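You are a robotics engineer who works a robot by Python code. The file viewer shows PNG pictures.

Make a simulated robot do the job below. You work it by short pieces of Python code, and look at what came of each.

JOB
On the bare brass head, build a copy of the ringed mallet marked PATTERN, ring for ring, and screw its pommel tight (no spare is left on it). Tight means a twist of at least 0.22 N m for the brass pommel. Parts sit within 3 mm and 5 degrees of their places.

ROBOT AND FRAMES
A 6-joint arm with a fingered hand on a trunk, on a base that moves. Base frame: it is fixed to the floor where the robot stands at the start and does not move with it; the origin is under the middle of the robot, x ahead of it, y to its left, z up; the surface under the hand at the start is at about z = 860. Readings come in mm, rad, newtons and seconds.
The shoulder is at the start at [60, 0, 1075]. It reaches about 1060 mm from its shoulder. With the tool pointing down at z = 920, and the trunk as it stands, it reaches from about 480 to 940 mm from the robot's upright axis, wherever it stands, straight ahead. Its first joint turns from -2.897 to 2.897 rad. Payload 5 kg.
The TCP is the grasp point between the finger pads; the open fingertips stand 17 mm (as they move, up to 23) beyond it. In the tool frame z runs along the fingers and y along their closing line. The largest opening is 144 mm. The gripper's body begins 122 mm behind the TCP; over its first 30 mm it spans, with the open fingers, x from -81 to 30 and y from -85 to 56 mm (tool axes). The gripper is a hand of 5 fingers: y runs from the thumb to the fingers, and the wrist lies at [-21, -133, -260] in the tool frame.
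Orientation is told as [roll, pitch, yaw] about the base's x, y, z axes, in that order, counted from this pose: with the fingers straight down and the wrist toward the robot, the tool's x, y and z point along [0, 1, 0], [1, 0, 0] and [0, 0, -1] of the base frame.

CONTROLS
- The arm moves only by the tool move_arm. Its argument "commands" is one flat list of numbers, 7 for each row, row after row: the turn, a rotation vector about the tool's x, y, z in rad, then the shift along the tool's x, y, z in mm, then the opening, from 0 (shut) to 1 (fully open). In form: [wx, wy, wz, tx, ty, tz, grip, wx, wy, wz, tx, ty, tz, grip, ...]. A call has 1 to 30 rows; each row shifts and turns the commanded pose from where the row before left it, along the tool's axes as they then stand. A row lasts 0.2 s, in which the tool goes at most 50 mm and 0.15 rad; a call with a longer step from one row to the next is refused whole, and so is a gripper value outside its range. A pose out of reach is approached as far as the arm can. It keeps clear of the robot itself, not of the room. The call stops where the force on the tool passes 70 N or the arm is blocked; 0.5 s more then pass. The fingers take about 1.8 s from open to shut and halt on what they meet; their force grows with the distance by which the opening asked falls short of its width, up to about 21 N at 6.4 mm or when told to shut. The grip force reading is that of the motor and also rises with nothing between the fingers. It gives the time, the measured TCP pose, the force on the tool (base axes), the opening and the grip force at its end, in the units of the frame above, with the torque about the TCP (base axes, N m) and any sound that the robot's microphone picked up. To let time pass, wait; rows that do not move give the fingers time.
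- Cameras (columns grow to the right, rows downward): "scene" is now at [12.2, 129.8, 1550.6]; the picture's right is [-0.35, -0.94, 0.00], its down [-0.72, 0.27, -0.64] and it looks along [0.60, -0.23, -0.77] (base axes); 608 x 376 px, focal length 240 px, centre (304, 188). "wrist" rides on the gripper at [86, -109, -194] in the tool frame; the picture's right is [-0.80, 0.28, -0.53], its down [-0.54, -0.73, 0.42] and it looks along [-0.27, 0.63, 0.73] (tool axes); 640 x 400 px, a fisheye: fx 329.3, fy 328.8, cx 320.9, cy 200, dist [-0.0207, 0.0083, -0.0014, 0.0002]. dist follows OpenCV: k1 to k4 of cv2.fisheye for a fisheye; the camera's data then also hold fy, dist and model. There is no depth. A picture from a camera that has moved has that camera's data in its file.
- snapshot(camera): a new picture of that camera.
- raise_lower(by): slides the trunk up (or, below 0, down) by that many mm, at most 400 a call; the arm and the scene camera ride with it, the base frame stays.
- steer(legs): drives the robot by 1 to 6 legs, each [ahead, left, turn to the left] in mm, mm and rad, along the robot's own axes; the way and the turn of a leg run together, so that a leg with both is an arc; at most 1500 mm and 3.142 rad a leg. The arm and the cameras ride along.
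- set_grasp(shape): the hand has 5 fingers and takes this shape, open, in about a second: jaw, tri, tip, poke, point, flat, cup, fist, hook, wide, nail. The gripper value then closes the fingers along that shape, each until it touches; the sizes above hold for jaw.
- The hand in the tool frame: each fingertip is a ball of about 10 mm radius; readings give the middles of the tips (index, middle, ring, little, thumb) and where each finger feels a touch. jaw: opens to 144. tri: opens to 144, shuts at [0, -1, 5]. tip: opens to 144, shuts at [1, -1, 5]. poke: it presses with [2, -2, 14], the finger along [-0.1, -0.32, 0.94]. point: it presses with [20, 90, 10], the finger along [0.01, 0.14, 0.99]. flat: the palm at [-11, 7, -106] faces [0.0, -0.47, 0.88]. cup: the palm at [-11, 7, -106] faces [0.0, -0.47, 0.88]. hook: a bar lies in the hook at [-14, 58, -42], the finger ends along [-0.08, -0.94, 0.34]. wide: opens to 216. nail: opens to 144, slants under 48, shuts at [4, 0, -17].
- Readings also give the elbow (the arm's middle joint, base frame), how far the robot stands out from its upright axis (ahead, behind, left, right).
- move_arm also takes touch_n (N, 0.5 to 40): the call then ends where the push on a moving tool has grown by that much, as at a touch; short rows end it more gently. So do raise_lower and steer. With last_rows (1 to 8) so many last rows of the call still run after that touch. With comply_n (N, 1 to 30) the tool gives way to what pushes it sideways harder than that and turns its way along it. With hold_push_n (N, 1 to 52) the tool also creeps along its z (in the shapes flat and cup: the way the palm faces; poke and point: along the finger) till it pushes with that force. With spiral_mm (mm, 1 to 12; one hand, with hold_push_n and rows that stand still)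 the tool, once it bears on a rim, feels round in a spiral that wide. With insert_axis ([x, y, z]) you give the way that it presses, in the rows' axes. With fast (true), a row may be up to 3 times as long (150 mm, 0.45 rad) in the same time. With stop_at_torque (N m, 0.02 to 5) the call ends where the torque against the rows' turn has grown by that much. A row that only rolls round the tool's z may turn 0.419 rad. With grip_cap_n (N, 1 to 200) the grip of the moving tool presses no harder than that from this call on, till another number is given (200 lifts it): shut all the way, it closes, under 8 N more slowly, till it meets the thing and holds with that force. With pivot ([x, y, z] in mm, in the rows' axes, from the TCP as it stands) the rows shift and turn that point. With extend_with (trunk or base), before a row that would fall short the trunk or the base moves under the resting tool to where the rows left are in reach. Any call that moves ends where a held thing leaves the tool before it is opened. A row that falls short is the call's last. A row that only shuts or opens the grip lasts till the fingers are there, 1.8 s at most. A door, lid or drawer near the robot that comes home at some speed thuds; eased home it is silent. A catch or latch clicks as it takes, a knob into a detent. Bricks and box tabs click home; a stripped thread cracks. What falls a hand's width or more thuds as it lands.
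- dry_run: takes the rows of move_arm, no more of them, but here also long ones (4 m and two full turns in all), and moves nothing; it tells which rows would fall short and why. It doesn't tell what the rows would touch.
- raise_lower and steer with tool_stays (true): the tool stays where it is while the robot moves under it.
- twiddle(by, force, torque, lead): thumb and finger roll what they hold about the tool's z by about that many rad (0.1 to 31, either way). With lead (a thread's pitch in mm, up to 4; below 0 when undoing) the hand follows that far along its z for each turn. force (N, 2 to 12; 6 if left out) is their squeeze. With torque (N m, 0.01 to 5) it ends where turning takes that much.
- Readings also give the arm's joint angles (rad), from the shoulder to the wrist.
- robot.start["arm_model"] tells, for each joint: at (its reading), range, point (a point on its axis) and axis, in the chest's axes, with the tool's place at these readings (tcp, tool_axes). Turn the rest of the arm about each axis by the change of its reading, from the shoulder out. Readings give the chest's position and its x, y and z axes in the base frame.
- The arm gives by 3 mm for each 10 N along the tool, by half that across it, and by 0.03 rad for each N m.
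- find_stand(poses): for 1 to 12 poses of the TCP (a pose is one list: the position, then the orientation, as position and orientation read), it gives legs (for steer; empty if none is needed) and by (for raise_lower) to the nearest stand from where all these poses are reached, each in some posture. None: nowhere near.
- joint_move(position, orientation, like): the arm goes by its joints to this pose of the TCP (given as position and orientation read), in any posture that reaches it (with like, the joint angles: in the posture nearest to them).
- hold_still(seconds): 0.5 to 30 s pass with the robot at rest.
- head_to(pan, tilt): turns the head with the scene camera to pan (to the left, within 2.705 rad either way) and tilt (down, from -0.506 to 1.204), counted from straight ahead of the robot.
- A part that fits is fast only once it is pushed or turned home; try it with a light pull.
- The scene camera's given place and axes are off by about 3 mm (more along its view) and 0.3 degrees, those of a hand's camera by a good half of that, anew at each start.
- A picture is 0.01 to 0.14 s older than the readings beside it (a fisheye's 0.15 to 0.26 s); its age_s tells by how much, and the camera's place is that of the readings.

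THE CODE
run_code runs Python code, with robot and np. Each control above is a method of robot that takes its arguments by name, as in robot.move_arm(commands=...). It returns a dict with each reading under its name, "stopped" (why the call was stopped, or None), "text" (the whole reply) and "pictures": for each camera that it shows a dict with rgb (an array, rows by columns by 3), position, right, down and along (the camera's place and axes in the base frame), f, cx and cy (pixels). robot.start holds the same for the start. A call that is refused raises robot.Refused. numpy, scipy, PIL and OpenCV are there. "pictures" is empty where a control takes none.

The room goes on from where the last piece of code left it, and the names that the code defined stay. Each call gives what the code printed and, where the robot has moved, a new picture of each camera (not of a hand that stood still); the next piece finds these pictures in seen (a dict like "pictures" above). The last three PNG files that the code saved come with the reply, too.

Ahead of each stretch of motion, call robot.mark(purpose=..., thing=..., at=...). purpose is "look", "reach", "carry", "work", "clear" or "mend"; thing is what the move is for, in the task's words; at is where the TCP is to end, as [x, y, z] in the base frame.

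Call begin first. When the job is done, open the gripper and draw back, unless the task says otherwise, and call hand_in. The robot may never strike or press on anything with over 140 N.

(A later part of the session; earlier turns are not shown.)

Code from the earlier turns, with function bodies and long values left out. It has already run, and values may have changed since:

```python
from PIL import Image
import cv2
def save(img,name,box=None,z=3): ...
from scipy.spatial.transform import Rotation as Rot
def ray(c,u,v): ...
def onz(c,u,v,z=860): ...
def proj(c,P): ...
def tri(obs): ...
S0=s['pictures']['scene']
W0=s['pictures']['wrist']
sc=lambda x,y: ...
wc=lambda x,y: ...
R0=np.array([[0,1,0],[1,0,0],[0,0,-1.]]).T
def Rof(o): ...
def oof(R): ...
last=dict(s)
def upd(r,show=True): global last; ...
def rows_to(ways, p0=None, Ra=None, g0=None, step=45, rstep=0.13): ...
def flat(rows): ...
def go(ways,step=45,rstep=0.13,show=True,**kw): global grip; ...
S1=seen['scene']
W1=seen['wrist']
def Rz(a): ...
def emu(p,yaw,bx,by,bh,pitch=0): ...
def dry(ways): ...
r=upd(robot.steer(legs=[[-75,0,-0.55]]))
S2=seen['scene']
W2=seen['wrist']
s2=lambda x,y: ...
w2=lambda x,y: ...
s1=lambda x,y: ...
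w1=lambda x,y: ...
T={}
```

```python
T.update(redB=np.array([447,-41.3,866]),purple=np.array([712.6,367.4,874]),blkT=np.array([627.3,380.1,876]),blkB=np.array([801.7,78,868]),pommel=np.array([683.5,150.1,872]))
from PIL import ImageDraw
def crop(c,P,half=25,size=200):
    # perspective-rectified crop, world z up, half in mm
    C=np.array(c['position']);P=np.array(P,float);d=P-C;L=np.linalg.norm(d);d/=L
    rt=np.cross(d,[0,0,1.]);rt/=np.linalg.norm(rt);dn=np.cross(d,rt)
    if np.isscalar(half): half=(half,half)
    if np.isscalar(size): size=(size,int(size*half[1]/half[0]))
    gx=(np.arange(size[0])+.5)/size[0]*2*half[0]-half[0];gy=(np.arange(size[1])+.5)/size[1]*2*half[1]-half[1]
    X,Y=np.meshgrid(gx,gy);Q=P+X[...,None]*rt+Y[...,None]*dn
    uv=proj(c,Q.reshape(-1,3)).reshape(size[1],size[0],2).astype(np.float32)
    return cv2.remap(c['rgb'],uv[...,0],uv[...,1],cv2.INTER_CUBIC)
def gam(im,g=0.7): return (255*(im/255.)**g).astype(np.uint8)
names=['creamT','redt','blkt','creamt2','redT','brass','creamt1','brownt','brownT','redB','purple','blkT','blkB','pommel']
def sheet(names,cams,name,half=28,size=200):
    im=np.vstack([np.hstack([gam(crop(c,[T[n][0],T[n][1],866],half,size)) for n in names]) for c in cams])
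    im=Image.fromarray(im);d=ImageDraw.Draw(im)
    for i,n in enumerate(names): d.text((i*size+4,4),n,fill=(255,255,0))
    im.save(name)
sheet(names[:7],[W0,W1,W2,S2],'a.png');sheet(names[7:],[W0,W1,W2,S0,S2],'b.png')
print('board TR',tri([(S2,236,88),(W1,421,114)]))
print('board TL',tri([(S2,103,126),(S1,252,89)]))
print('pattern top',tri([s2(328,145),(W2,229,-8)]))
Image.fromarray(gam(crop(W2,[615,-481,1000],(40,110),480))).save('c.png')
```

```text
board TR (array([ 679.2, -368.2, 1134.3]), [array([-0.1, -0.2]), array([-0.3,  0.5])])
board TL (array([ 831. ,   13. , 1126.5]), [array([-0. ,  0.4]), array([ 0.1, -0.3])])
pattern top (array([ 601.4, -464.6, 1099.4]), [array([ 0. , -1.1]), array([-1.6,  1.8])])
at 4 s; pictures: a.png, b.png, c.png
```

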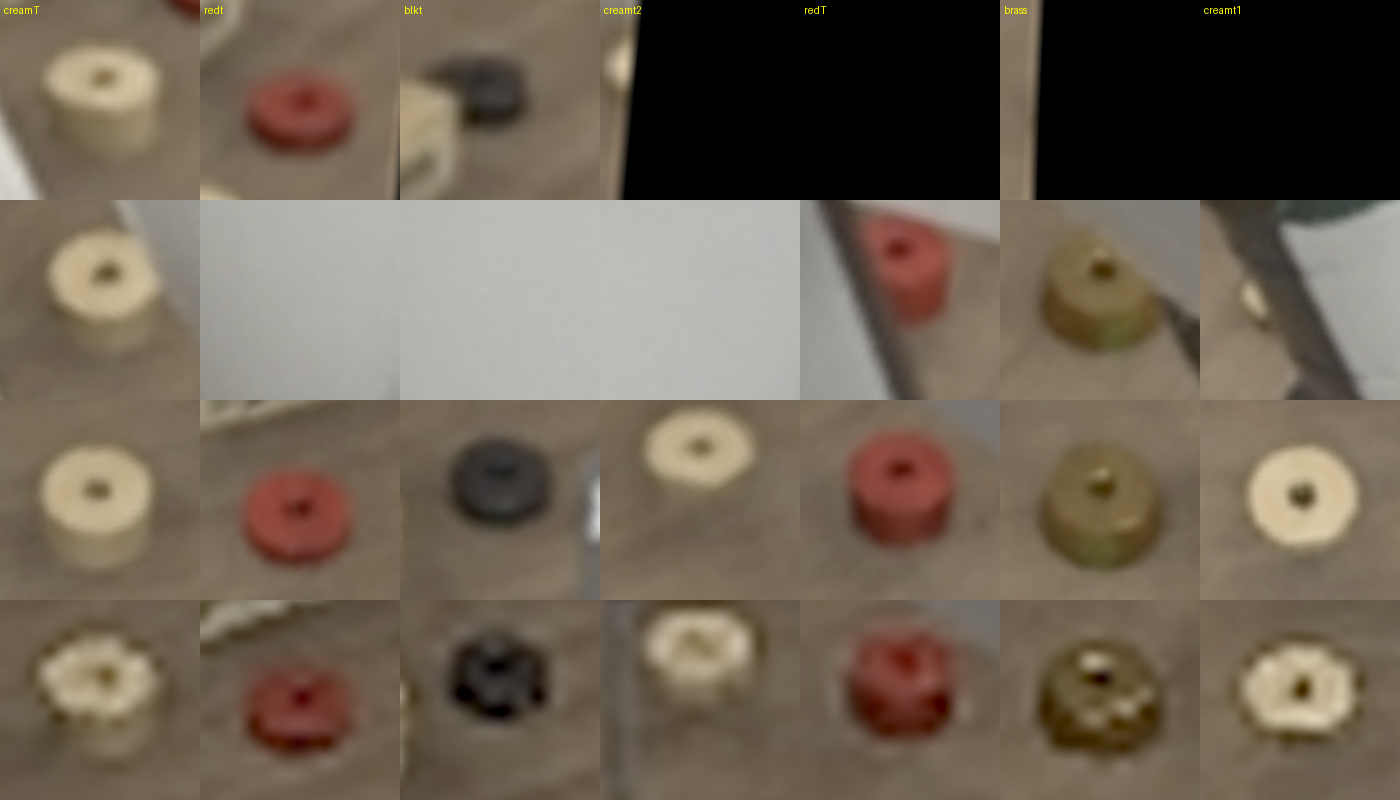

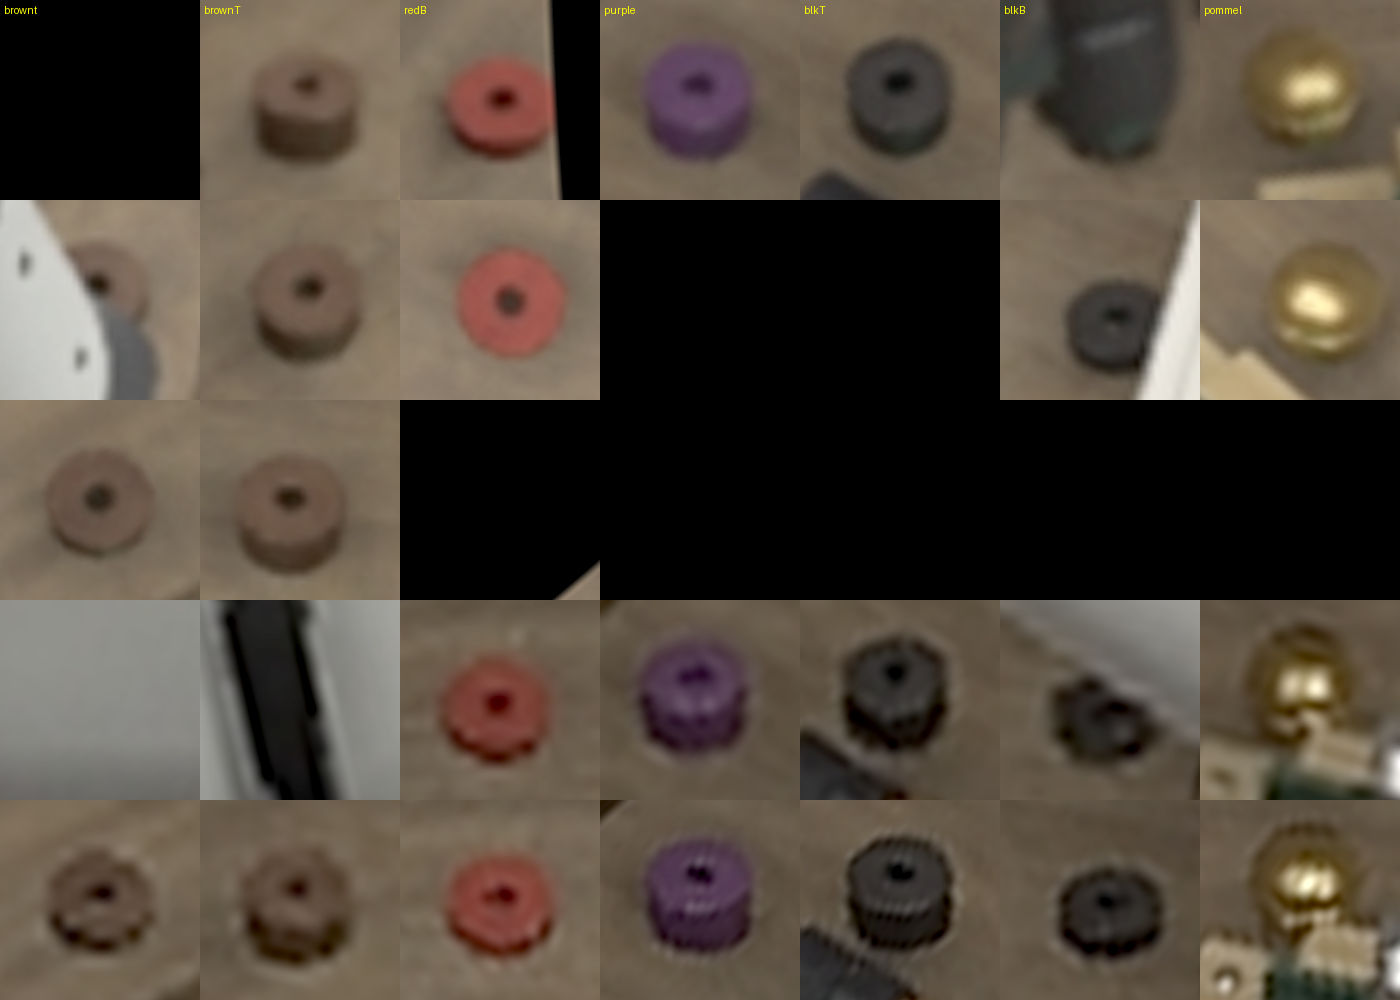

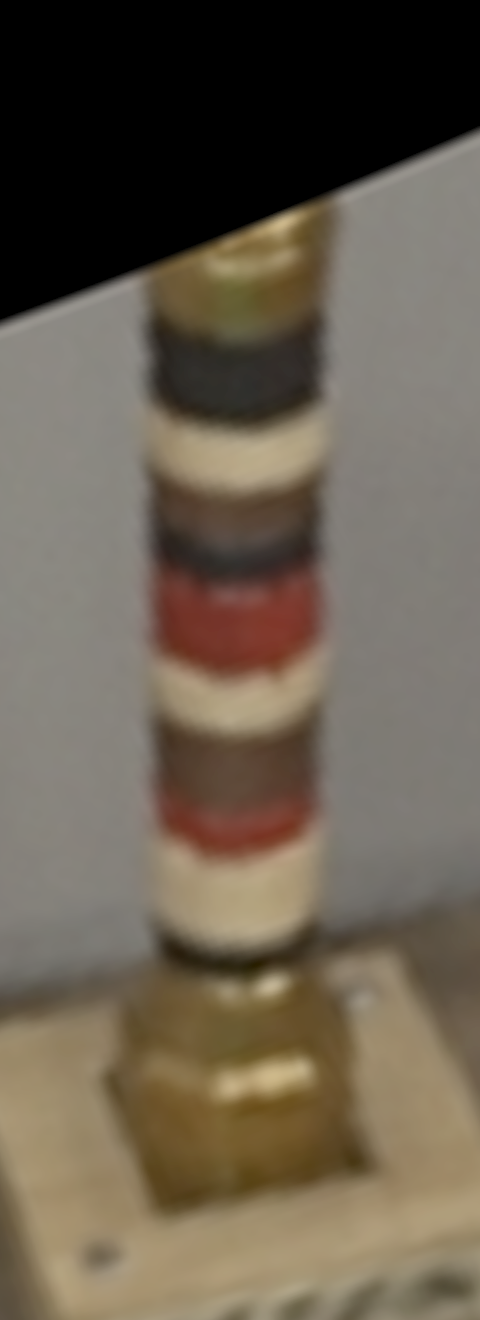

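```python
H=-0.32;U=np.array([np.cos(H),np.sin(H),0]);V=np.array([-np.sin(H),np.cos(H),0])
uv=lambda P:np.array([P@U,P@V,P[2]])
print('block',[uv(onz(*w2(*p),894)) for p in [(250,852),(527,858),(560,1085),(267,1093)]])
print('pblock',[uv(onz(*w2(*p),894)) for p in [(238,335),(463,362),(477,505),(233,480)]])
print('table back',uv(onz(*w2(762,397),859)),uv(onz(*w2(70,298),859)),uv(onz(*s2(630,368),859)),uv(onz(S1,178,144,859)))
print('rod',uv(T['rodbase']),'pscrew',uv(T['pscrew']),'screw',uv(T['screw']))
print('board',uv(onz(W2,130,122,859)),uv(onz(W1,317,246,859)),uv(onz(W1,111,136,859)),uv(np.array([679.2,-368.2,1134.3])),uv(np.array([831,13,1126.5])))
for n,p in [('blkt',w2(560,516)),('creamt2',w2(730,601)),('redt',w2(368,627))]: print(n,onz(*p,868),uv(onz(*p,868)))
print('blkB',tri([(S1,249.3,154.7),(W1,121,89),(S2,135.5,198.5)]))
print('tray',[uv(onz(*wc(*p),890)) for p in [(615,82),(745,187),(665,300),(522,195)]])
print('handle',[uv(onz(*wc(*p),872)) for p in [(122,332),(530,790)]])
print('cradle',[uv(onz(*wc(*p),880)) for p in [(585,465),(432,625)]],uv(onz(*wc(652,512),905)))
print('yellow',uv(onz(*wc(430,290),900)),uv(onz(*w1(200,595),900)),'brownbig',uv(onz(*w1(210,275),900)))
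print({n:uv(T[n]) for n in names})
```

```text
block [array([ 552.2, -220.8,  894. ]), array([ 554.7, -309.2,  894. ]), array([ 476.9, -308.4,  894. ]), array([ 474.7, -220.6,  894. ])]
pblock [array([ 776.6, -218.5,  894. ]), array([ 779. , -307.1,  894. ]), array([ 703.2, -307.2,  894. ]), array([ 701.7, -217.9,  894. ])]
table back [ 831.6 -462.4  859. ] [ 828.  -156.3  859. ] [ 833.1 -461.9  859. ] [823.6 648.  859. ]
rod [ 519.3 -267.1  916. ] pscrew [ 712.3 -229.8  895.7] screw [ 487.7 -231.5  893.5]
board [ 640.2 -145.4  859. ] [ 645.8 -152.3  859. ] [638.6 267.4 859. ] [ 760.5 -135.9 1134.3] [ 784.7  273.7 1126.5]
blkt [ 581.3 -563.1  868. ] [ 728.9 -351.7  868. ]
creamt2 [ 529.5 -616.4  868. ] [ 696.5 -418.5  868. ]
redt [ 544.4 -466.9  868. ] [ 663.6 -272.   868. ]
blkB (array([810.8,  74. , 853.7]), [array([ 0.4, -0.1]), array([-0.5, -2.4]), array([1. , 0.8])])
tray [array([756.4, 524.6, 890. ]), array([780.3, 426.4, 890. ]), array([668.1, 407.4, 890. ]), array([641.9, 498.7, 890. ])]
handle [array([428.9, 558.1, 872. ]), array([428.5, 288.6, 872. ])]
cradle [array([564.4, 373.7, 880. ]), array([447.1, 371. , 880. ])] [557.2 337.8 905. ]
yellow [551.1 484.4 900. ] [482.4 -36.2 900. ] brownbig [576.1  -5.9 900. ]
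{'creamT': array([ 655.6, -196.1,  873.1]), 'redt': array([ 668.1, -274.2,  864.9]), 'blkt': array([ 719.3, -347. ,  877.7]), 'creamt2': array([ 679.7, -407. ,  886.3]), 'redT': array([ 574.5, -426.7,  880.8]), 'brass': array([ 566.8, -183.4,  875. ]), 'creamt1': array([ 475.2, -162.7,  870.1]), 'brownt': array([ 422.3, -214.9,  869.3]), 'brownT': array([572.6, -89.8, 869.7]), 'redB': array([437.3, 101.4, 866. ]), 'purple': array([560.9, 572.9, 874. ]), 'blkT': array([475.9, 558.1, 876. ]), 'blkB': array([736.5, 326.2, 868. ]), 'pommel': array([601.6, 357.5, 872. ])}
at 4 s; pictures: none, as the robot has not moved
```

```python
TZ=859.
ROD=np.array([409.,-417.]);PAT=(740*U-265*V)[:2]
def sd_cyl(P,c,r,z0,z1):
    d=np.stack([np.linalg.norm(P[:,:2]-c[:2],axis=1)-r,np.abs(P[:,2]-(z0+z1)/2)-(z1-z0)/2],1)
    return np.minimum(d.max(1),0)+np.linalg.norm(np.maximum(d,0),axis=1)
def sd_box(Q,lo,hi):
    lo=np.array(lo,float);hi=np.array(hi,float);d=np.abs(Q-(lo+hi)/2)-(hi-lo)/2
    return np.minimum(d.max(1),0)+np.linalg.norm(np.maximum(d,0),axis=1)
def obst(P,rodr=5):
    Q=np.stack([P@U,P@V,P[:,2]],1);o={}
    o['rod']=sd_cyl(P,ROD,rodr,900,1075);o['head']=sd_cyl(P,ROD,24,859,917)
    o['block']=sd_box(Q,[474,-310,850],[555,-220,895]);o['pblock']=sd_box(Q,[701,-309,850],[780,-218,895])
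    o['pat']=sd_cyl(P,PAT,18,859,1120);o['phead']=sd_cyl(P,PAT,24,859,917)
    t=np.arctan2(130,272);a=(Q[:,0]-641)*np.sin(t)+(Q[:,2]-859)*np.cos(t);b=(Q[:,0]-641)*np.cos(t)-(Q[:,2]-859)*np.sin(t)
    o['board']=sd_box(np.stack([a,Q[:,1],b],1),[0,-150,0],[305,274,10])
    o['wall']=835-Q[:,0]
    o['tray']=sd_box(Q,[645,405,850],[780,520,895]);o['handle']=sd_box(Q,[412,285,850],[446,562,888])
    o['cradle']=sd_box(Q,[445,230,850],[568,376,882]);o['cradle2']=sd_box(Q,[460,255,850],[560,345,915])
    o['grod']=sd_cyl(P,np.array([577,122.7]),7,859,960)
    for n,c in dict(y1=(551,484),y2=(482,-36),bb=(576,-6)).items(): o[n]=sd_cyl(P,c[0]*U+c[1]*V,25,859,903)
    return o
def seg(a,b,r,n=8): return [list(np.array(a)+(np.array(b)-np.array(a))*t)+[r] for t in np.linspace(0,1,n)]
def hand(w=46):
    h=w/2+10;L=[]
    L+=seg([1,h,5],[8,h+28,-40],11)+seg([8,h+28,-40],[10,45,-95],13)
    L+=seg([0,-h,4],[3,-h-22,-45],12)+seg([3,-h-22,-45],[10,-62,-110],22)
    for x in(-16,-40,-66): L+=seg([x,42,-95],[x,45,-30],13)+seg([x,45,-30],[x,5,-40],12)
    for x in(-58,-35,-12,10): L+=seg([x,35,-100],[x,-55,-160],24)
    L+=seg([-21,-60,-160],[-21,-133,-260],48)
    L+=seg([-21,-105,-215],[88,-113,-202],20)+[[88,-113,-200,28]]
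    return np.array(L,float)
def Rg(yaw,a=0,pitch=0): return Rz(yaw)@R0@Rot.from_euler('x',pitch).as_matrix()@Rot.from_euler('y',a).as_matrix()
def clear(p,R,w=46,skip=(),rodr=5):
    Hd=hand(w);P=Hd[:,:3]@R.T+p;o=obst(P,rodr)
    m={k:(v-Hd[:,3]).min() for k,v in o.items() if k not in skip};k=min(m,key=m.get);return round(m[k]),k
T['blkt']=np.array([581.3,-563.1,868]);T['creamt2']=np.array([529.5,-616.4,868]);T['redt']=np.array([544.4,-466.9,868]);T['blkB']=np.array([802,76,868.])
for n in ['brass','blkt','creamT','redt','redB','brownT','creamt1','redT','blkB','brownt','creamt2','blkT','pommel']:
    p=np.array([T[n][0],T[n][1],875])
    print(n,'radial',round(np.degrees(np.arctan2(p[1]-18,p[0]+70))))
    for a in(-20,0,20):
        print('  ',a,' '.join('%d:%d%s'%(y,*[(c[0],c[1][:3]) for c in [clear(p,Rg(np.radians(y),np.radians(a)))]][0]) for y in range(-150,91,15)))
for y in (-135,-120,-105):
    R=Rg(np.radians(y),np.radians(20))
    print(y,dry([([330,-300,1146],Rg(np.radians(-90),0.2),1),([480,-352,1120],R,1),([480,-352,875],R,1)]))
```

```text
brass radial -34
   -20 -150:-14blo -135:-19boa -120:-26boa -105:-16boa -90:-3hea -75:0hea -60:12hea -45:19hea -30:24blo -15:21blo 0:13blo 15:5blo 30:-3blo 45:-10rod 60:-34rod 75:-46rod 90:-22rod
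   0 -150:-11blo -135:-16blo -120:-5blo -105:-3blo -90:-17hea -75:-17hea -60:-8hea -45:-4hea -30:5rod -15:-6rod 0:-11rod 15:-30rod 30:-45rod 45:-27rod 60:-10blo 75:1blo 90:11blo
   20 -150:-9blo -135:-14blo -120:-11blo -105:-25blo -90:-27blo -75:-30hea -60:-26rod -45:-27rod -30:-19rod -15:-43rod 0:-38rod 15:-14rod 30:-10blo 45:-15blo 60:-7boa 75:1boa 90:-36pat
blkt radial -42
   -20 -150:-110wal -135:-108wal -120:-93wal -105:-66wal -90:-59pat -75:-49pat -60:-32pat -45:-18pat -30:-9pat -15:-5pat 0:-7pat 15:-10pat 30:-13pbl 45:-14phe 60:-14pbl 75:-13pbl 90:-11pbl
   0 -150:-63wal -135:-58pat -120:-51pat -105:-29pat -90:-10pbl -75:-7pbl -60:1pbl -45:12pbl -30:23pbl -15:23pbl 0:11pbl 15:0pbl 30:-8pbl 45:-10pbl 60:-13pbl 75:-13pbl 90:-10pbl
   20 -150:-38pat -135:-20pat -120:-13phe -105:-19pat -90:-9pbl -75:-3pbl -60:7pbl -45:15pbl -30:23pbl -15:27pbl 0:19pbl 15:4wal 30:-7wal 45:-13wal 60:-21wal 75:-58wal 90:-87wal
creamT radial -33
   -20 -150:-41boa -135:-53boa -120:-31boa -105:-24boa -90:-24boa -75:-24boa -60:-10pbl -45:-10boa -30:-14boa -15:-20boa 0:-15boa 15:-15boa 30:-16boa 45:-15boa 60:-11boa 75:-13boa 90:-16boa
   0 -150:-20boa -135:-25boa -120:-23boa -105:-21boa -90:0boa -75:2pbl -60:-5pbl -45:-7pbl -30:-2pbl -15:-3pbl 0:-8phe 15:-3pbl 30:-13boa 45:-21rod 60:-13boa 75:-15boa 90:-29pat
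   20 -150:-25boa -135:-22boa -120:-11boa -105:-5boa -90:1boa -75:7boa -60:-1pbl -45:-20rod -30:-37rod -15:-17pbl 0:-27pbl 15:-27pbl 30:-28pat 45:-36pat 60:-42pat 75:-63pat 90:-38pat
redt radial -38
   -20 -150:-48pat -135:-42wal -120:-37boa -105:-18pat -90:-18boa -75:-31boa -60:-21pat -45:-18pbl -30:-20phe -15:-18pbl 0:-17rod 15:-18rod 30:-20pat 45:-17pat 60:-6pat 75:-2pat 90:5pat
   0 -150:-14boa -135:4pbl -120:5boa -105:-24boa -90:1boa -75:-5pbl -60:-10pbl -45:-16pbl -30:-17pbl -15:-17pbl 0:-15pbl 15:-26rod 30:-20phe 45:-33pat 60:-27pat 75:-22pat 90:-25pat
   20 -150:0pbl -135:6blo -120:10blo -105:14rod -90:-2rod -75:-23rod -60:-44rod -45:-13pbl -30:-16pbl -15:-16pbl 0:-18pbl 15:-18pbl 30:-27pbl 45:-36pat 60:-39pat 75:-36pat 90:-38pat
redB radial -7
   -20 -150:61boa -135:53y2 -120:44y2 -105:43y2 -90:49y2 -75:46gro -60:49y2 -45:43y2 -30:45y2 -15:54y2 0:66y2 15:69cra 30:61cra 45:57cra 60:59cra 75:55y2 90:45y2
   0 -150:75cra -135:65y2 -120:54y2 -105:47y2 -90:47y2 -75:54y2 -60:42y2 -45:30y2 -30:27y2 -15:36y2 0:43y2 15:49y2 30:62y2 45:65cra 60:57y2 75:49y2 90:45y2
   20 -150:65cra -135:60cra -120:59cra -105:53y2 -90:47y2 -75:48y2 -60:42y2 -45:24y2 -30:14y2 -15:20y2 0:32y2 15:40y2 30:55y2 45:56y2 60:47y2 75:43y2 90:45y2
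brownT radial -26
   -20 -150:-24boa -135:-21boa -120:-22boa -105:-22boa -90:-9bb -75:-6bb -60:3bb -45:7y2 -30:4y2 -15:8y2 0:18y2 15:12bb 30:-3bb 45:-10bb 60:-9bb 75:1bb 90:3bb
   0 -150:0boa -135:3bb -120:-3bb -105:-5bb -90:-2bb -75:6bb -60:11y2 -45:9y2 -30:12y2 -15:18boa 0:11boa 15:2boa 30:-3boa 45:-3boa 60:-5bb 75:-3bb 90:-3bb
   20 -150:-8y2 -135:-6bb -120:-6bb -105:-4bb -90:6bb -75:9y2 -60:7y2 -45:11y2 -30:20boa -15:15boa 0:-1boa 15:-17rod 30:-18boa 45:-17boa 60:-14boa 75:-5bb 90:-8boa
creamt1 radial -34
   -20 -150:13blo -135:-1blo -120:-7blo -105:-5blo -90:1blo -75:9blo -60:10blo -45:11hea -30:11hea -15:19blo 0:25blo 15:33blo 30:25blo 45:18blo 60:10blo 75:1blo 90:-1blo
   0 -150:22blo -135:9blo -120:-2blo -105:-2blo -90:0blo -75:-1blo -60:-3blo -45:-3blo -30:-3hea -15:-3blo 0:0blo 15:8blo 30:14blo 45:5rod 60:-9rod 75:-30rod 90:-28rod
   20 -150:25blo -135:16blo -120:4blo -105:-3blo -90:-2blo -75:-7blo -60:-16blo -45:-22blo -30:-27blo -15:-25blo 0:-20blo 15:-17rod 30:-23rod 45:-45rod 60:-30rod 75:-13rod 90:-7rod
redT radial -51
   -20 -150:44wal -135:20pat -120:18pat -105:-1pat -90:12pat -75:7rod -60:-3rod -45:-13rod -30:-6rod -15:35rod 0:79blo 15:73blo 30:60blo 45:48blo 60:43blo 75:46blo 90:54blo
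   0 -150:40pat -135:50rod -120:27rod -105:12rod -90:15rod -75:30rod -60:2rod -45:-2rod -30:30rod -15:67rod 0:104pbl 15:90blo 30:75blo 45:61blo 60:51blo 75:47blo 90:52blo
   20 -150:4rod -135:-28rod -120:-16rod -105:21rod -90:28rod -75:28rod -60:46rod -45:73rod -30:97blo -15:105blo 0:104blo 15:96blo 30:87blo 45:73blo 60:59blo 75:50blo 90:48blo
blkB radial 4
   -20 -150:-118wal -135:-116wal -120:-101wal -105:-75wal -90:-38wal -75:1boa -60:8boa -45:13boa -30:16boa -15:16boa 0:13boa 15:6boa 30:-2boa 45:-12boa 60:-22boa 75:-32boa 90:-47boa
   0 -150:-71wal -135:-60wal -120:-39wal -105:-12wal -90:-21boa -75:-24boa -60:-23boa -45:-23boa -30:-22boa -15:-24boa 0:-24boa 15:-24boa 30:-37boa 45:-52boa 60:-51boa 75:-53boa 90:-31boa
   20 -150:-16wal -135:0boa -120:-3boa -105:-11boa -90:-21boa -75:-23boa -60:-29boa -45:-25boa -30:-26boa -15:-29boa 0:-36boa 15:-48boa 30:-52boa 45:-46boa 60:-30wal 75:-67wal 90:-95wal
brownt radial -41
   -20 -150:18blo -135:29rod -120:31rod -105:18blo -90:6blo -75:0blo -60:-7blo -45:-8blo -30:-4blo -15:2blo 0:7hea 15:10blo 30:17blo 45:24blo 60:27blo 75:30blo 90:28blo
   0 -150:30blo -135:39blo -120:46blo -105:32blo -90:19blo -75:8blo -60:0blo -45:-5blo -30:-8blo -15:-3blo 0:-3hea 15:-5hea 30:-3blo 45:2blo 60:7blo 75:7rod 90:2rod
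   20 -150:29blo -135:37blo -120:45blo -105:36blo -90:28blo -75:16blo -60:5blo -45:-2blo -30:-7blo -15:-10blo 0:-27blo 15:-27blo 30:-25blo 45:-20blo 60:-26rod 75:-34rod 90:-44rod
creamt2 radial -47
   -20 -150:-78wal -135:-75wal -120:-60wal -105:-39pat -90:-41pat -75:-31pat -60:-2pat -45:37pat -30:46rod -15:23rod 0:16rod 15:47pbl 30:39pbl 45:35pbl 60:37pbl 75:47pbl 90:46pbl
   0 -150:-30wal -135:-31pat -120:-20pat -105:2pat -90:-27pat -75:-12pat -60:25pat -45:62pat -30:61rod -15:59rod 0:62wal 15:52wal 30:46wal 45:42pbl 60:39pbl 75:42pbl 90:29wal
   20 -150:-26pat -135:9pat -120:0pat -105:8pat -90:25rod -75:55rod -60:79pbl -45:74wal -30:67wal -15:64wal 0:53wal 15:36wal 30:25wal 45:20wal 60:11wal 75:-26wal 90:-54wal
blkT radial 27
   -20 -150:-5han -135:3han -120:11han -105:15y1 -90:6y1 -75:6y1 -60:6han -45:-2han -30:-11han -15:-17han 0:-17han 15:-16han 30:-11han 45:-7han 60:2han 75:10han 90:19han
   0 -150:-8han -135:2han -120:4han -105:4han -90:4han -75:4han -60:7han -45:-1han -30:-9han -15:-18han 0:-17han 15:-15han 30:-9han 45:-2han 60:8han 75:19han 90:21y1
   20 -150:-11han -135:-11han -120:-11han -105:-11han -90:-20han -75:-19han -60:-14han -45:-10han -30:-10han -15:-18han 0:-19y1 15:-13han 30:-6han 45:2han 60:10han 75:18han 90:10y1
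pommel radial 10
   -20 -150:-11cra -135:-11cra -120:-7cra -105:-2cra -90:0cra -75:5cra -60:-4cra -45:-10cra -30:-14cra -15:-15cra 0:-13cra 15:-21cra 30:-21cra 45:-21cra 60:-9cra 75:3cra 90:13cra
   0 -150:-13cra -135:-23cra -120:-23cra -105:-23cra -90:-21cra -75:-15cra -60:-11cra -45:-11cra -30:-14cra -15:-15cra 0:-17cra 15:-17cra 30:-16cra 45:-7cra 60:2tra 75:-3tra 90:-3tra
   20 -150:-17cra -135:-19cra -120:-30cra -105:-41cra -90:-36cra -75:-31cra -60:-17cra -45:-11cra -30:-14cra -15:-19cra 0:-19cra 15:-18cra 30:-7cra 45:-1boa 60:-10boa 75:-15tra 90:-34boa
-135 every row is in reach
-120 every row is in reach
-105 every row is in reach
at 4 s; pictures: scene, wrist
```

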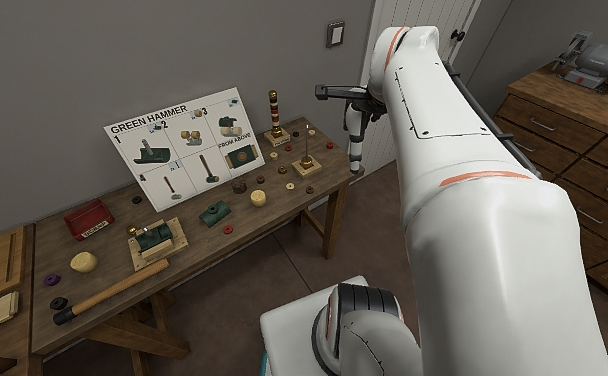

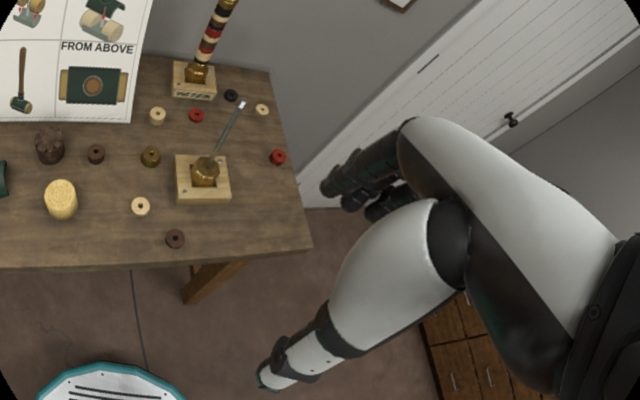

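```python
robot.mark(purpose='reach',thing='brass ferrule ring',at=[480,-352,875])
r=upd(robot.set_grasp(shape='tip'));print(r['text'])
a=robot.snapshot(camera='scene')['pictures']['scene'];save(a['rgb'],'a.png',(305,60,405,190),9)
```

```text
{'stopped': None, 't': 5.4, 'position': [201.9, -336.5, 1145.9], 'orientation': [0.003, -0.003, -0.968], 'force': [0.0, 0.6, -0.2], 'torque': [0.03, 0.0, -0.01], 'gripper_width': 139.9, 'gripper_force': 0.1}
t: 5.4
position: [201.9, -336.5, 1145.9]
orientation: [0.003, -0.003, -0.968]
force: [0.0, 0.6, -0.2]
torque: [0.03, 0.0, -0.01]
gripper_width: 139.9
gripper_force: 0.1
shape: tip
fingertips: [[0.7, 75.5, 5.7], [-13.4, -5.6, -60.6], [-36.7, -9.6, -75.8], [-51.8, -13.6, -80.8], [-0.8, -83.4, 3.6]]
joint angles: [0.499, -0.548, 0.0, 2.192, -0.194, 0.993, -0.379]
elbow: [-95.8, 120.1, 1398.8]
trunk travel left (down, up): [-484.0, 106.0]
robot x, y, heading: [-70.1, 18.1, -0.555]
stands out: [507.0, 319.0, 319.0, 319.0]
chest position: [-71.4, 21.6, 1075.0]
chest axes: [[0.8497, -0.5272, 0.0001], [0.5272, 0.8497, -0.0002], [0.0001, 0.0002, 1.0]]
head pan, tilt: [-0.363, 0.876]
at 5 s; pictures: scene, wrist, a.png
```

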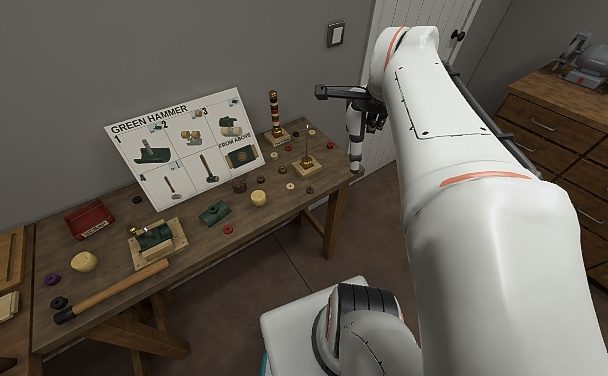

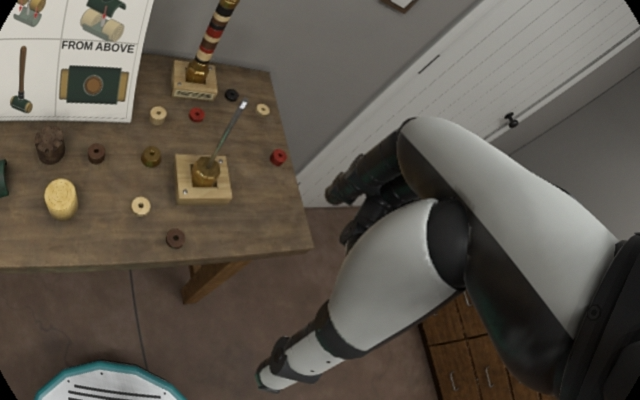

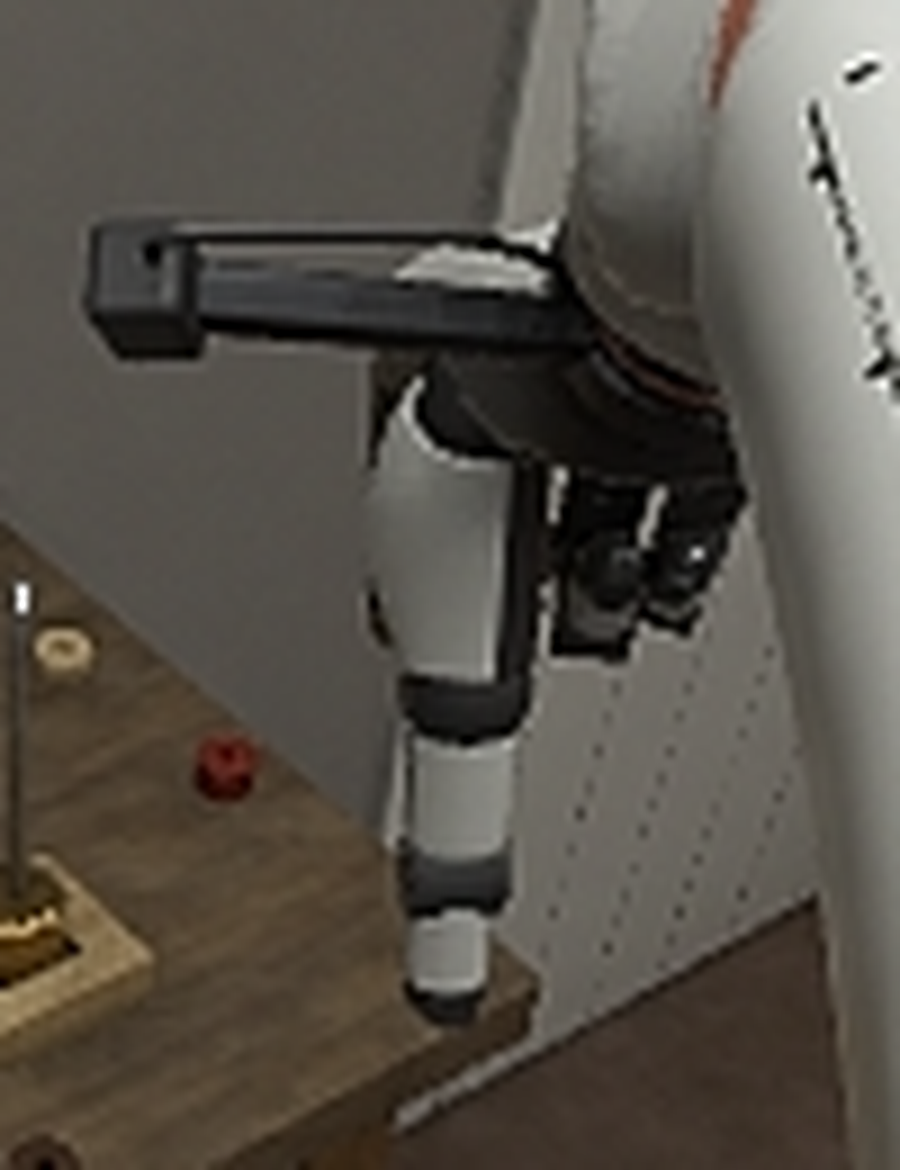

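```python
def hand(w=46):
    h=w/2+10;L=[]
    L+=seg([1,h,5],[4,h+14,-14],10)+seg([4,h+14,-14],[7,h*0.6+42,-44],11)+seg([7,h*0.6+42,-44],[10,42,-92],13)
    L+=seg([0,-h,4],[1,-h-12,-20],10)+seg([1,-h-12,-20],[3,-h*0.6-40,-55],12)+seg([3,-h*0.6-40,-55],[10,-55,-110],21)
    for a,b,c,d in [([-14,42,-95],[-15,44,-48],[-14,12,-42],[-13.4,-5.6,-60.6]),([-38,38,-98],[-38,34,-52],[-37,2,-52],[-36.7,-9.6,-75.8]),([-64,30,-103],[-60,24,-60],[-55,-6,-58],[-52,-13.6,-81])]:
        L+=seg(a,b,12)+seg(b,c,11)+seg(c,d,10)
    for x in(-60,-35,-12,2): L+=seg([x,25,-112],[x,-50,-155],22)
    L+=seg([-21,-60,-160],[-21,-133,-260],44)
    L+=seg([-21,-105,-215],[88,-113,-202],14)+[[88,-113,-200,22]]
    return np.array(L,float)
def overlay(c,name,box,z,w):
    im=Image.fromarray(gam(c['rgb'])).crop(box);im=im.resize((im.width*z,im.height*z),Image.LANCZOS);d=ImageDraw.Draw(im)
    Hd=hand(w);P=Hd[:,:3]@Rof(last['orientation']).T+last['position']
    for p,r,q in zip(P,Hd[:,3],proj(c,P)):
        rr=r*c['f']/((p-c['position'])@c['along'])*z;x=(q[0]+.5-box[0])*z;y=(q[1]+.5-box[1])*z
        d.ellipse([x-rr,y-rr,x+rr,y+rr],outline=(0,255,0))
    im.save(name)
overlay(seen['scene'],'a.png',(305,40,415,190),8,140)
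for n in ['brass','blkt','creamT','redB','brownT','creamt1','redT','blkB','brownt','creamt2','blkT','pommel']:
    p=np.array([T[n][0],T[n][1],874])
    print(n,'radial',round(np.degrees(np.arctan2(p[1]-18,p[0]+70))))
    for a in(-20,0,10,20):
        print('  ',a,' '.join('%d:%d%s'%(y,*[(c[0],c[1][:3]) for c in [clear(p,Rg(np.radians(y),np.radians(a)),44)]][0]) for y in range(-180,91,15)))
```

```text
18pbl 15:7pbl 30:-4pbl 45:-12wal 60:-17wal 75:-54wal 90:-83wal
creamT radial -33
   -20 -180:-13wal -165:-20wal -150:-37boa -135:-48boa -120:-28boa -105:-24boa -90:-18boa -75:-19boa -60:-11pbl -45:-3boa -30:-7boa -15:-10boa 0:-15boa 15:-16boa 30:-17boa 45:-15boa 60:-12boa 75:-4boa 90:0boa
   0 -180:-44boa -165:-28boa -150:-14boa -135:-24boa -120:-17boa -105:-16boa -90:2boa -75:2pbl -60:-6pbl -45:-7pbl -30:5pbl -15:10rod 0:2rod 15:-2boa 30:-13boa 45:-16boa 60:-13boa 75:-9boa 90:-25pat
   10 -180:-37boa -165:-14boa -150:-23boa -135:-25boa -120:-12boa -105:-5boa -90:3boa -75:6pbl -60:-4pbl -45:-9pbl -30:-5rod -15:-11rod 0:-4pat 15:-14pat 30:-12pat 45:-17pat 60:-29pat 75:-34pat 90:-59pat
   20 -180:-32boa -165:-26boa -150:-25boa -135:-16boa -120:-10boa -105:-3boa -90:4boa -75:9pbl -60:-1pbl -45:-16rod -30:-34rod -15:-2rod 0:-6pat 15:-28pat 30:-30pat 45:-35pat 60:-38pat 75:-59pat 90:-34pat
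redB radial -7
   -20 -180:83bb -165:76boa -150:64y2 -135:53y2 -120:44y2 -105:43y2 -90:49y2 -75:51gro -60:65gro -45:78y2 -30:78y2 -15:81y2 0:81cra 15:70cra 30:62cra 45:58cra 60:60cra 75:57y2 90:45y2
   0 -180:81cra -165:88cra -150:77cra -135:67y2 -120:55y2 -105:48y2 -90:48y2 -75:54y2 -60:64y2 -45:59y2 -30:52y2 -15:52y2 0:58y2 15:60y2 30:66y2 45:66cra 60:58y2 75:49y2 90:45y2
   10 -180:69cra -165:79cra -150:72cra -135:65cra -120:60y2 -105:51y2 -90:47y2 -75:51y2 -60:59y2 -45:51y2 -30:40y2 -15:38y2 0:45y2 15:49y2 30:57y2 45:63y2 60:52y2 75:45y2 90:45y2
   20 -180:58cra -165:72cra -150:65cra -135:61cra -120:61cra -105:54y2 -90:47y2 -75:47y2 -60:54y2 -45:45y2 -30:30y2 -15:26y2 0:34y2 15:40y2 30:49y2 45:54y2 60:45y2 75:42y2 90:45y2
brownT radial -26
   -20 -180:-1boa -165:-16boa -150:-17boa -135:-16boa -120:-16boa -105:-16boa -90:-4bb -75:1bb -60:8bb -45:11y2 -30:7y2 -15:10y2 0:19y2 15:12bb 30:-1bb 45:-9bb 60:-8bb 75:1bb 90:14bb
   0 -180:11boa -165:4boa -150:5boa -135:9bb -120:0bb -105:-2bb -90:4bb -75:13bb -60:15y2 -45:13y2 -30:16y2 -15:19boa 0:24boa 15:27bb 30:13bb 45:0bb 60:-6bb 75:-4bb 90:7bb
   10 -180:8bb -165:9y2 -150:10y2 -135:4bb -120:-2bb -105:0bb -90:8bb -75:17y2 -60:12y2 -45:14y2 -30:20boa -15:19boa 0:22boa 15:21rod 30:13rod 45:5bb 60:-4bb 75:-5bb 90:2bb
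   20 -180:-4bb -165:-4y2 -150:-5y2 -135:0bb -120:-3bb -105:2bb -90:12bb -75:11y2 -60:10y2 -45:15y2 -30:21boa -15:18boa 0:5rod 15:-14rod 30:4boa 45:-4boa 60:-6boa 75:-6bb 90:-8boa
creamt1 radial -34
   -20 -180:38rod -165:28blo -150:14blo -135:0blo -120:-7blo -105:-5blo -90:1blo -75:10blo -60:22blo -45:32blo -30:40blo -15:46blo 0:44blo 15:36blo 30:28blo 45:20blo 60:10blo 75:0blo 90:-2blo
   0 -180:44blo -165:34blo -150:22blo -135:9blo -120:-3blo -105:-4blo -90:0blo -75:6blo -60:16blo -45:20blo -30:21hea -15:18hea 0:23hea 15:25rod 30:15rod 45:8rod 60:-6rod 75:-26rod 90:-24rod
   10 -180:35y2 -165:35blo -150:25blo -135:13blo -120:0blo -105:-4blo -90:-1blo -75:4blo -60:12blo -45:12blo -30:12hea -15:4rod 0:6rod 15:2rod 30:-11rod 45:-15rod 60:-40rod 75:-26rod 90:-4rod
   20 -180:26y2 -165:35blo -150:26blo -135:15blo -120:4blo -105:-4blo -90:-2blo -75:2blo -60:5blo -45:3blo -30:3blo -15:-9rod 0:-12rod 15:-18rod 30:-20rod 45:-41rod 60:-26rod 75:-8rod 90:-2rod
redT radial -51
   -20 -180:68wal -165:61wal -150:49pat -135:24pat -120:22pat -105:5pat -90:18pat -75:11rod -60:0rod -45:-7rod -30:0rod -15:41rod 0:85rod 15:74blo 30:61blo 45:49blo 60:43blo 75:47blo 90:55blo
   0 -180:49pat -165:36pat -150:44pat -135:54rod -120:31rod -105:15rod -90:19rod -75:35rod -60:8rod -45:4rod -30:36rod -15:73rod 0:105pbl 15:92blo 30:76blo 45:62blo 60:52blo 75:48blo 90:52blo
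   10 -180:21pat -165:35pat -150:42rod -135:16rod -120:-1rod -105:9rod -90:36rod -75:26rod -60:20rod -45:40rod -30:71rod -15:103rod 0:106blo 15:96blo 30:83blo 45:69blo 60:57blo 75:50blo 90:50blo
   20 -180:13pat -165:28rod -150:8rod -135:-24rod -120:-12rod -105:25rod -90:34rod -75:33rod -60:51rod -45:78rod -30:99blo -15:107blo 0:105blo 15:97blo 30:86blo 45:75blo 60:62blo 75:51blo 90:48blo
blkB radial 4
   -20 -180:-94wal -165:-102wal -150:-112wal -135:-110wal -120:-95wal -105:-69wal -90:-32wal -75:3boa -60:8boa -45:13boa -30:16boa -15:16boa 0:13boa 15:7boa 30:-3boa 45:-12boa 60:-21boa 75:-28boa 90:-44boa
   0 -180:-66wal -165:-67wal -150:-65wal -135:-54wal -120:-33wal -105:-6wal -90:-8boa -75:-21boa -60:-25boa -45:-27boa -30:-25boa -15:-23boa 0:-22boa 15:-26boa 30:-34boa 45:-48boa 60:-47boa 75:-49boa 90:-27boa
   10 -180:-52wal -165:-47wal -150:-38wal -135:-22wal -120:2wal -105:-3boa -90:-15boa -75:-22boa -60:-25boa -45:-24boa -30:-24boa -15:-25boa 0:-25boa 15:-37boa 30:-44boa 45:-48boa 60:-48boa 75:-20wal 90:-51wal
   20 -180:-38wal -165:-27wal -150:-10wal -135:1boa -120:1boa -105:-6boa -90:-15boa -75:-21boa -60:-26boa -45:-24boa -30:-23boa -15:-26boa 0:-32boa 15:-44boa 30:-47boa 45:-42boa 60:-26wal 75:-63wal 90:-91wal
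brownt radial -41
   -20 -180:-15rod -165:11rod -150:24blo -135:36blo -120:33blo -105:19blo -90:9blo -75:-1blo -60:-7blo -45:-10blo -30:-5blo -15:6blo 0:16blo 15:23blo 30:31blo 45:40blo 60:42blo 75:38blo 90:30blo
   0 -180:8blo -165:20blo -150:31blo -135:40blo -120:46blo -105:33blo -90:20blo -75:8blo -60:0blo -45:-6blo -30:-9blo -15:2blo 0:14blo 15:16hea 30:17hea 45:22blo 60:19rod 75:8rod 90:6rod
   10 -180:12blo -165:23blo -150:31blo -135:40blo -120:46blo -105:37blo -90:24blo -75:12blo -60:3blo -45:-4blo -30:-8blo -15:-2blo 0:11blo 15:5hea 30:2rod 45:2rod 60:-5rod 75:-16rod 90:-27rod
   20 -180:15blo -165:22blo -150:31blo -135:39blo -120:46blo -105:37blo -90:27blo -75:16blo -60:5blo -45:-3blo -30:-7blo -15:-6blo 0:3blo 15:-4hea 30:-14rod 45:-17rod 60:-24rod 75:-30rod 90:-40rod
creamt2 radial -47
   -20 -180:-54wal -165:-61wal -150:-72wal -135:-69wal -120:-54wal -105:-35pat -90:-38pat -75:-25pat -60:4pat -45:43pat -30:49rod -15:29rod 0:22rod 15:48pbl 30:40pbl 45:36pbl 60:37pbl 75:48pbl 90:62pbl
   0 -180:-25wal -165:-26wal -150:-24wal -135:-28pat -120:-16pat -105:8pat -90:-21pat -75:-6pat -60:31pat -45:68wal -30:64wal -15:65rod 0:70wal 15:61pbl 30:50pbl 45:44pbl 60:40pbl 75:43pbl 90:33wal
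   10 -180:-11wal -165:-21pat -150:-40pat -135:-18pat -120:17pat -105:-2pat -90:2pat -75:29pat -60:61pat -45:71wal -30:66wal -15:64wal 0:67wal 15:52wal 30:41wal 45:35wal 60:35wal 75:21wal 90:-10wal
   20 -180:-22pat -165:-60pat -150:-22pat -135:15pat -120:6pat -105:14pat -90:28rod -75:58rod -60:81pbl -45:75wal -30:67wal -15:64wal 0:63wal 15:44wal 30:29wal 45:21wal 60:15wal 75:-22wal 90:-50wal
blkT radial 27
   -20 -180:-17han -165:-13han -150:-5han -135:5han -120:13han -105:16y1 -90:7y1 -75:7y1 -60:7han -45:-1han -30:-9han -15:-15han 0:-16han 15:-15han 30:-11han 45:-7han 60:2han 75:13han 90:24han
   0 -180:-17han -165:-13han -150:-9han -135:2han -120:14han -105:22han -90:18y1 -75:12y1 -60:8han -45:1han -30:-7han -15:-16han 0:-16han 15:-13han 30:-8han 45:-1han 60:9han 75:20han 90:22han
   10 -180:-18han -165:-14han -150:-10han -135:-1han -120:11han -105:16han -90:17han -75:15y1 -60:9han -45:1han -30:-7han -15:-17han 0:-15han 15:-12han 30:-6han 45:2han 60:12han 75:21han 90:18y1
   20 -180:-18han -165:-15han -150:-10han -135:-3han -120:8han -105:10han -90:10han -75:10han -60:9han -45:0han -30:-9han -15:-17han 0:-15han 15:-11han 30:-5han 45:4han 60:12han 75:20y1 90:12y1
pommel radial 10
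   -20 -180:-18cra -165:-11cra -150:-1cra -135:4tra -120:10tra -105:18tra -90:15cra -75:7cra -60:-1cra -45:-8cra -30:-12cra -15:-12cra 0:-12cra 15:-16cra 30:-16cra 45:-11cra 60:-8cra 75:4cra 90:14cra
   0 -180:-20cra -165:-14cra -150:-6cra -135:-1cra -120:-1cra -105:0cra -90:2cra -75:5cra -60:-1cra -45:-9cra -30:-12cra -15:-12cra 0:-14cra 15:-14cra 30:-7cra 45:-2cra 60:9cra 75:22tra 90:15cra
   10 -180:-16cra -165:-16cra -150:-9cra -135:-8cra -120:-8cra -105:-8cra -90:-7cra -75:-5cra -60:-4cra -45:-10cra -30:-12cra -15:-12cra 0:-17cra 15:-12cra 30:-6cra 45:4cra 60:16tra 75:14tra 90:10boa
   20 -180:-12cra -165:-18cra -150:-12cra -135:-13cra -120:-17cra -105:-17cra -90:-17cra -75:-17cra -60:-16cra -45:-10cra -30:-12cra -15:-14cra 0:-15cra 15:-9cra 30:-3cra 45:-1boa 60:-7boa 75:-8boa 90:-31boa
at 5 s; pictures: a.png
```

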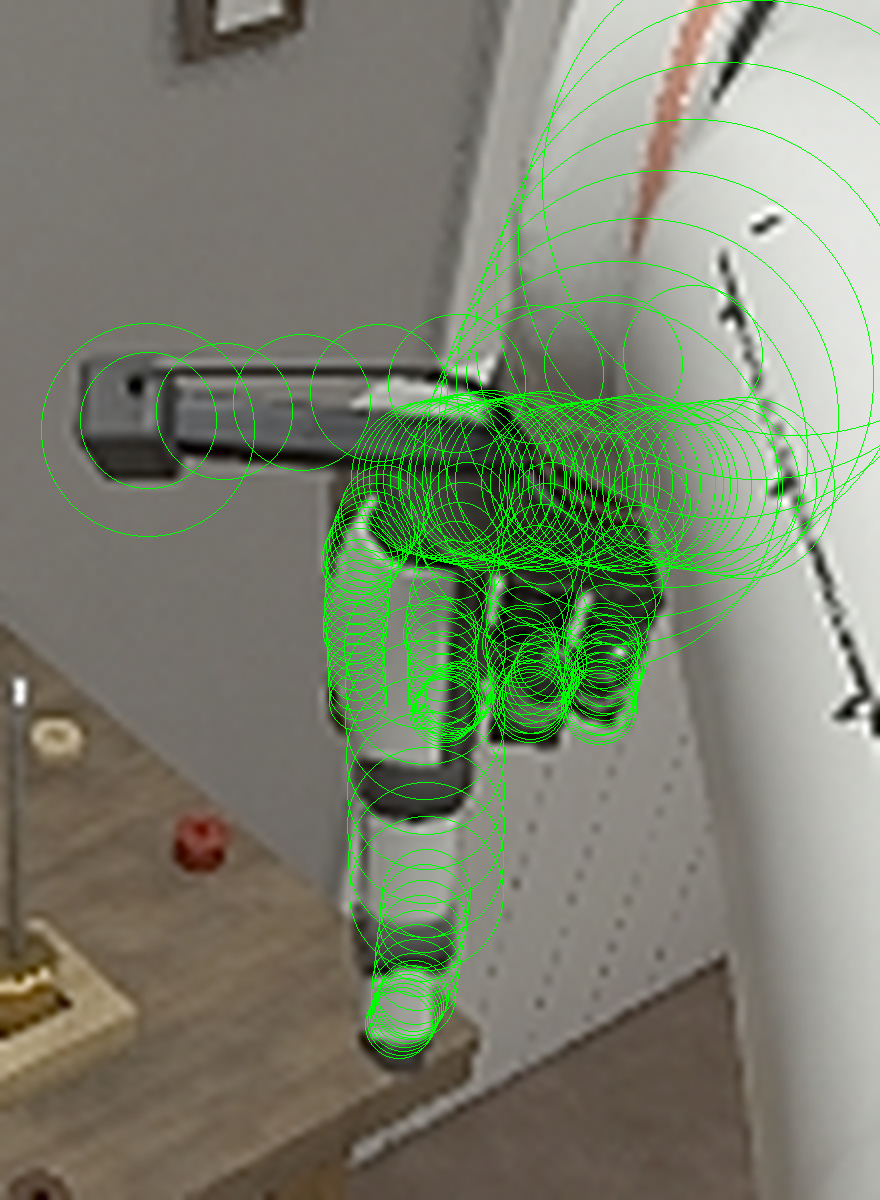

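```python
def table(n,As=(-20,-10,0,10,15,20),ys=range(-180,91,15),w=44,z=874,pitch=0,mn=-3,rodr=5):
    p=np.array([T[n][0],T[n][1],z])
    for a in As:
        L=[(y,)+clear(p,Rg(np.radians(y),np.radians(a),np.radians(pitch)),w,rodr=rodr) for y in ys]
        print(n,a,pitch,' '.join('%d:%d%s'%(y,c,k[:3]) for y,c,k in L if c>mn))
table('brass',w=46);table('blkt',As=(10,20))
Hd=hand(30)
for a in (-20,-10,0,5,10,15,20,25):
    up=np.array([np.sin(np.radians(a)),0,-np.cos(np.radians(a))]);o=np.array([0,0,5.])
    print(a,[(h,round((np.linalg.norm(Hd[:,:3]-(o+up*h),axis=1)-Hd[:,3]).min()-4)) for h in (20,30,40,50,60,70,80,90,100,110,120,140,160)])
```

```text
brass -20 0 -90:12blo -75:21blo -60:29blo -45:35blo -30:27boa -15:23blo 0:15blo 15:6blo
brass -10 0 -105:4blo -90:13blo -75:20hea -60:22hea -45:26hea -30:26hea -15:22rod 0:12rod 15:4blo 90:10blo
brass 0 0 -180:5blo -105:5blo -90:11hea -75:5rod -60:7rod -45:9rod -30:5rod 75:1blo 90:13blo
brass 10 0 -180:9blo -105:5blo -90:4hea 75:4blo 90:11pat
brass 15 0 -180:11blo -165:-1blo -105:3blo -90:0hea 75:3blo
brass 20 0 -180:12blo -165:0blo -105:1blo -90:-2hea 75:3blo
blkt 10 0 -60:5pbl -45:16pbl -30:26pbl -15:27pbl 0:15pbl 15:3pbl
blkt 20 0 -60:8pbl -45:17pbl -30:25pbl -15:28pbl 0:18pbl 15:7pbl
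-20 [(20, 16), (30, 8), (40, 0), (50, -5), (60, -7), (70, -3), (80, -3), (90, -2), (100, 2), (110, -1), (120, -8), (140, -13), (160, -9)]
-10 [(20, 17), (30, 8), (40, 1), (50, -5), (60, -11), (70, -7), (80, 0), (90, 10), (100, 3), (110, -4), (120, -11), (140, -13), (160, -2)]
0 [(20, 17), (30, 10), (40, 5), (50, 1), (60, 0), (70, 1), (80, 6), (90, 10), (100, 1), (110, -6), (120, -16), (140, -17), (160, 0)]
5 [(20, 17), (30, 12), (40, 7), (50, 5), (60, 5), (70, 7), (80, 11), (90, 11), (100, 2), (110, -5), (120, -13), (140, -13), (160, 2)]
10 [(20, 17), (30, 14), (40, 10), (50, 10), (60, 10), (70, 12), (80, 17), (90, 14), (100, 6), (110, 1), (120, -4), (140, -2), (160, 9)]
15 [(20, 17), (30, 16), (40, 13), (50, 14), (60, 15), (70, 18), (80, 22), (90, 18), (100, 12), (110, 8), (120, 6), (140, 9), (160, 18)]
20 [(20, 17), (30, 18), (40, 17), (50, 18), (60, 20), (70, 24), (80, 28), (90, 24), (100, 20), (110, 17), (120, 17), (140, 20), (160, 29)]
25 [(20, 17), (30, 20), (40, 20), (50, 22), (60, 25), (70, 29), (80, 34), (90, 30), (100, 28), (110, 26), (120, 27), (140, 31), (160, 41)]
at 5 s; pictures: none, as the robot has not moved
```

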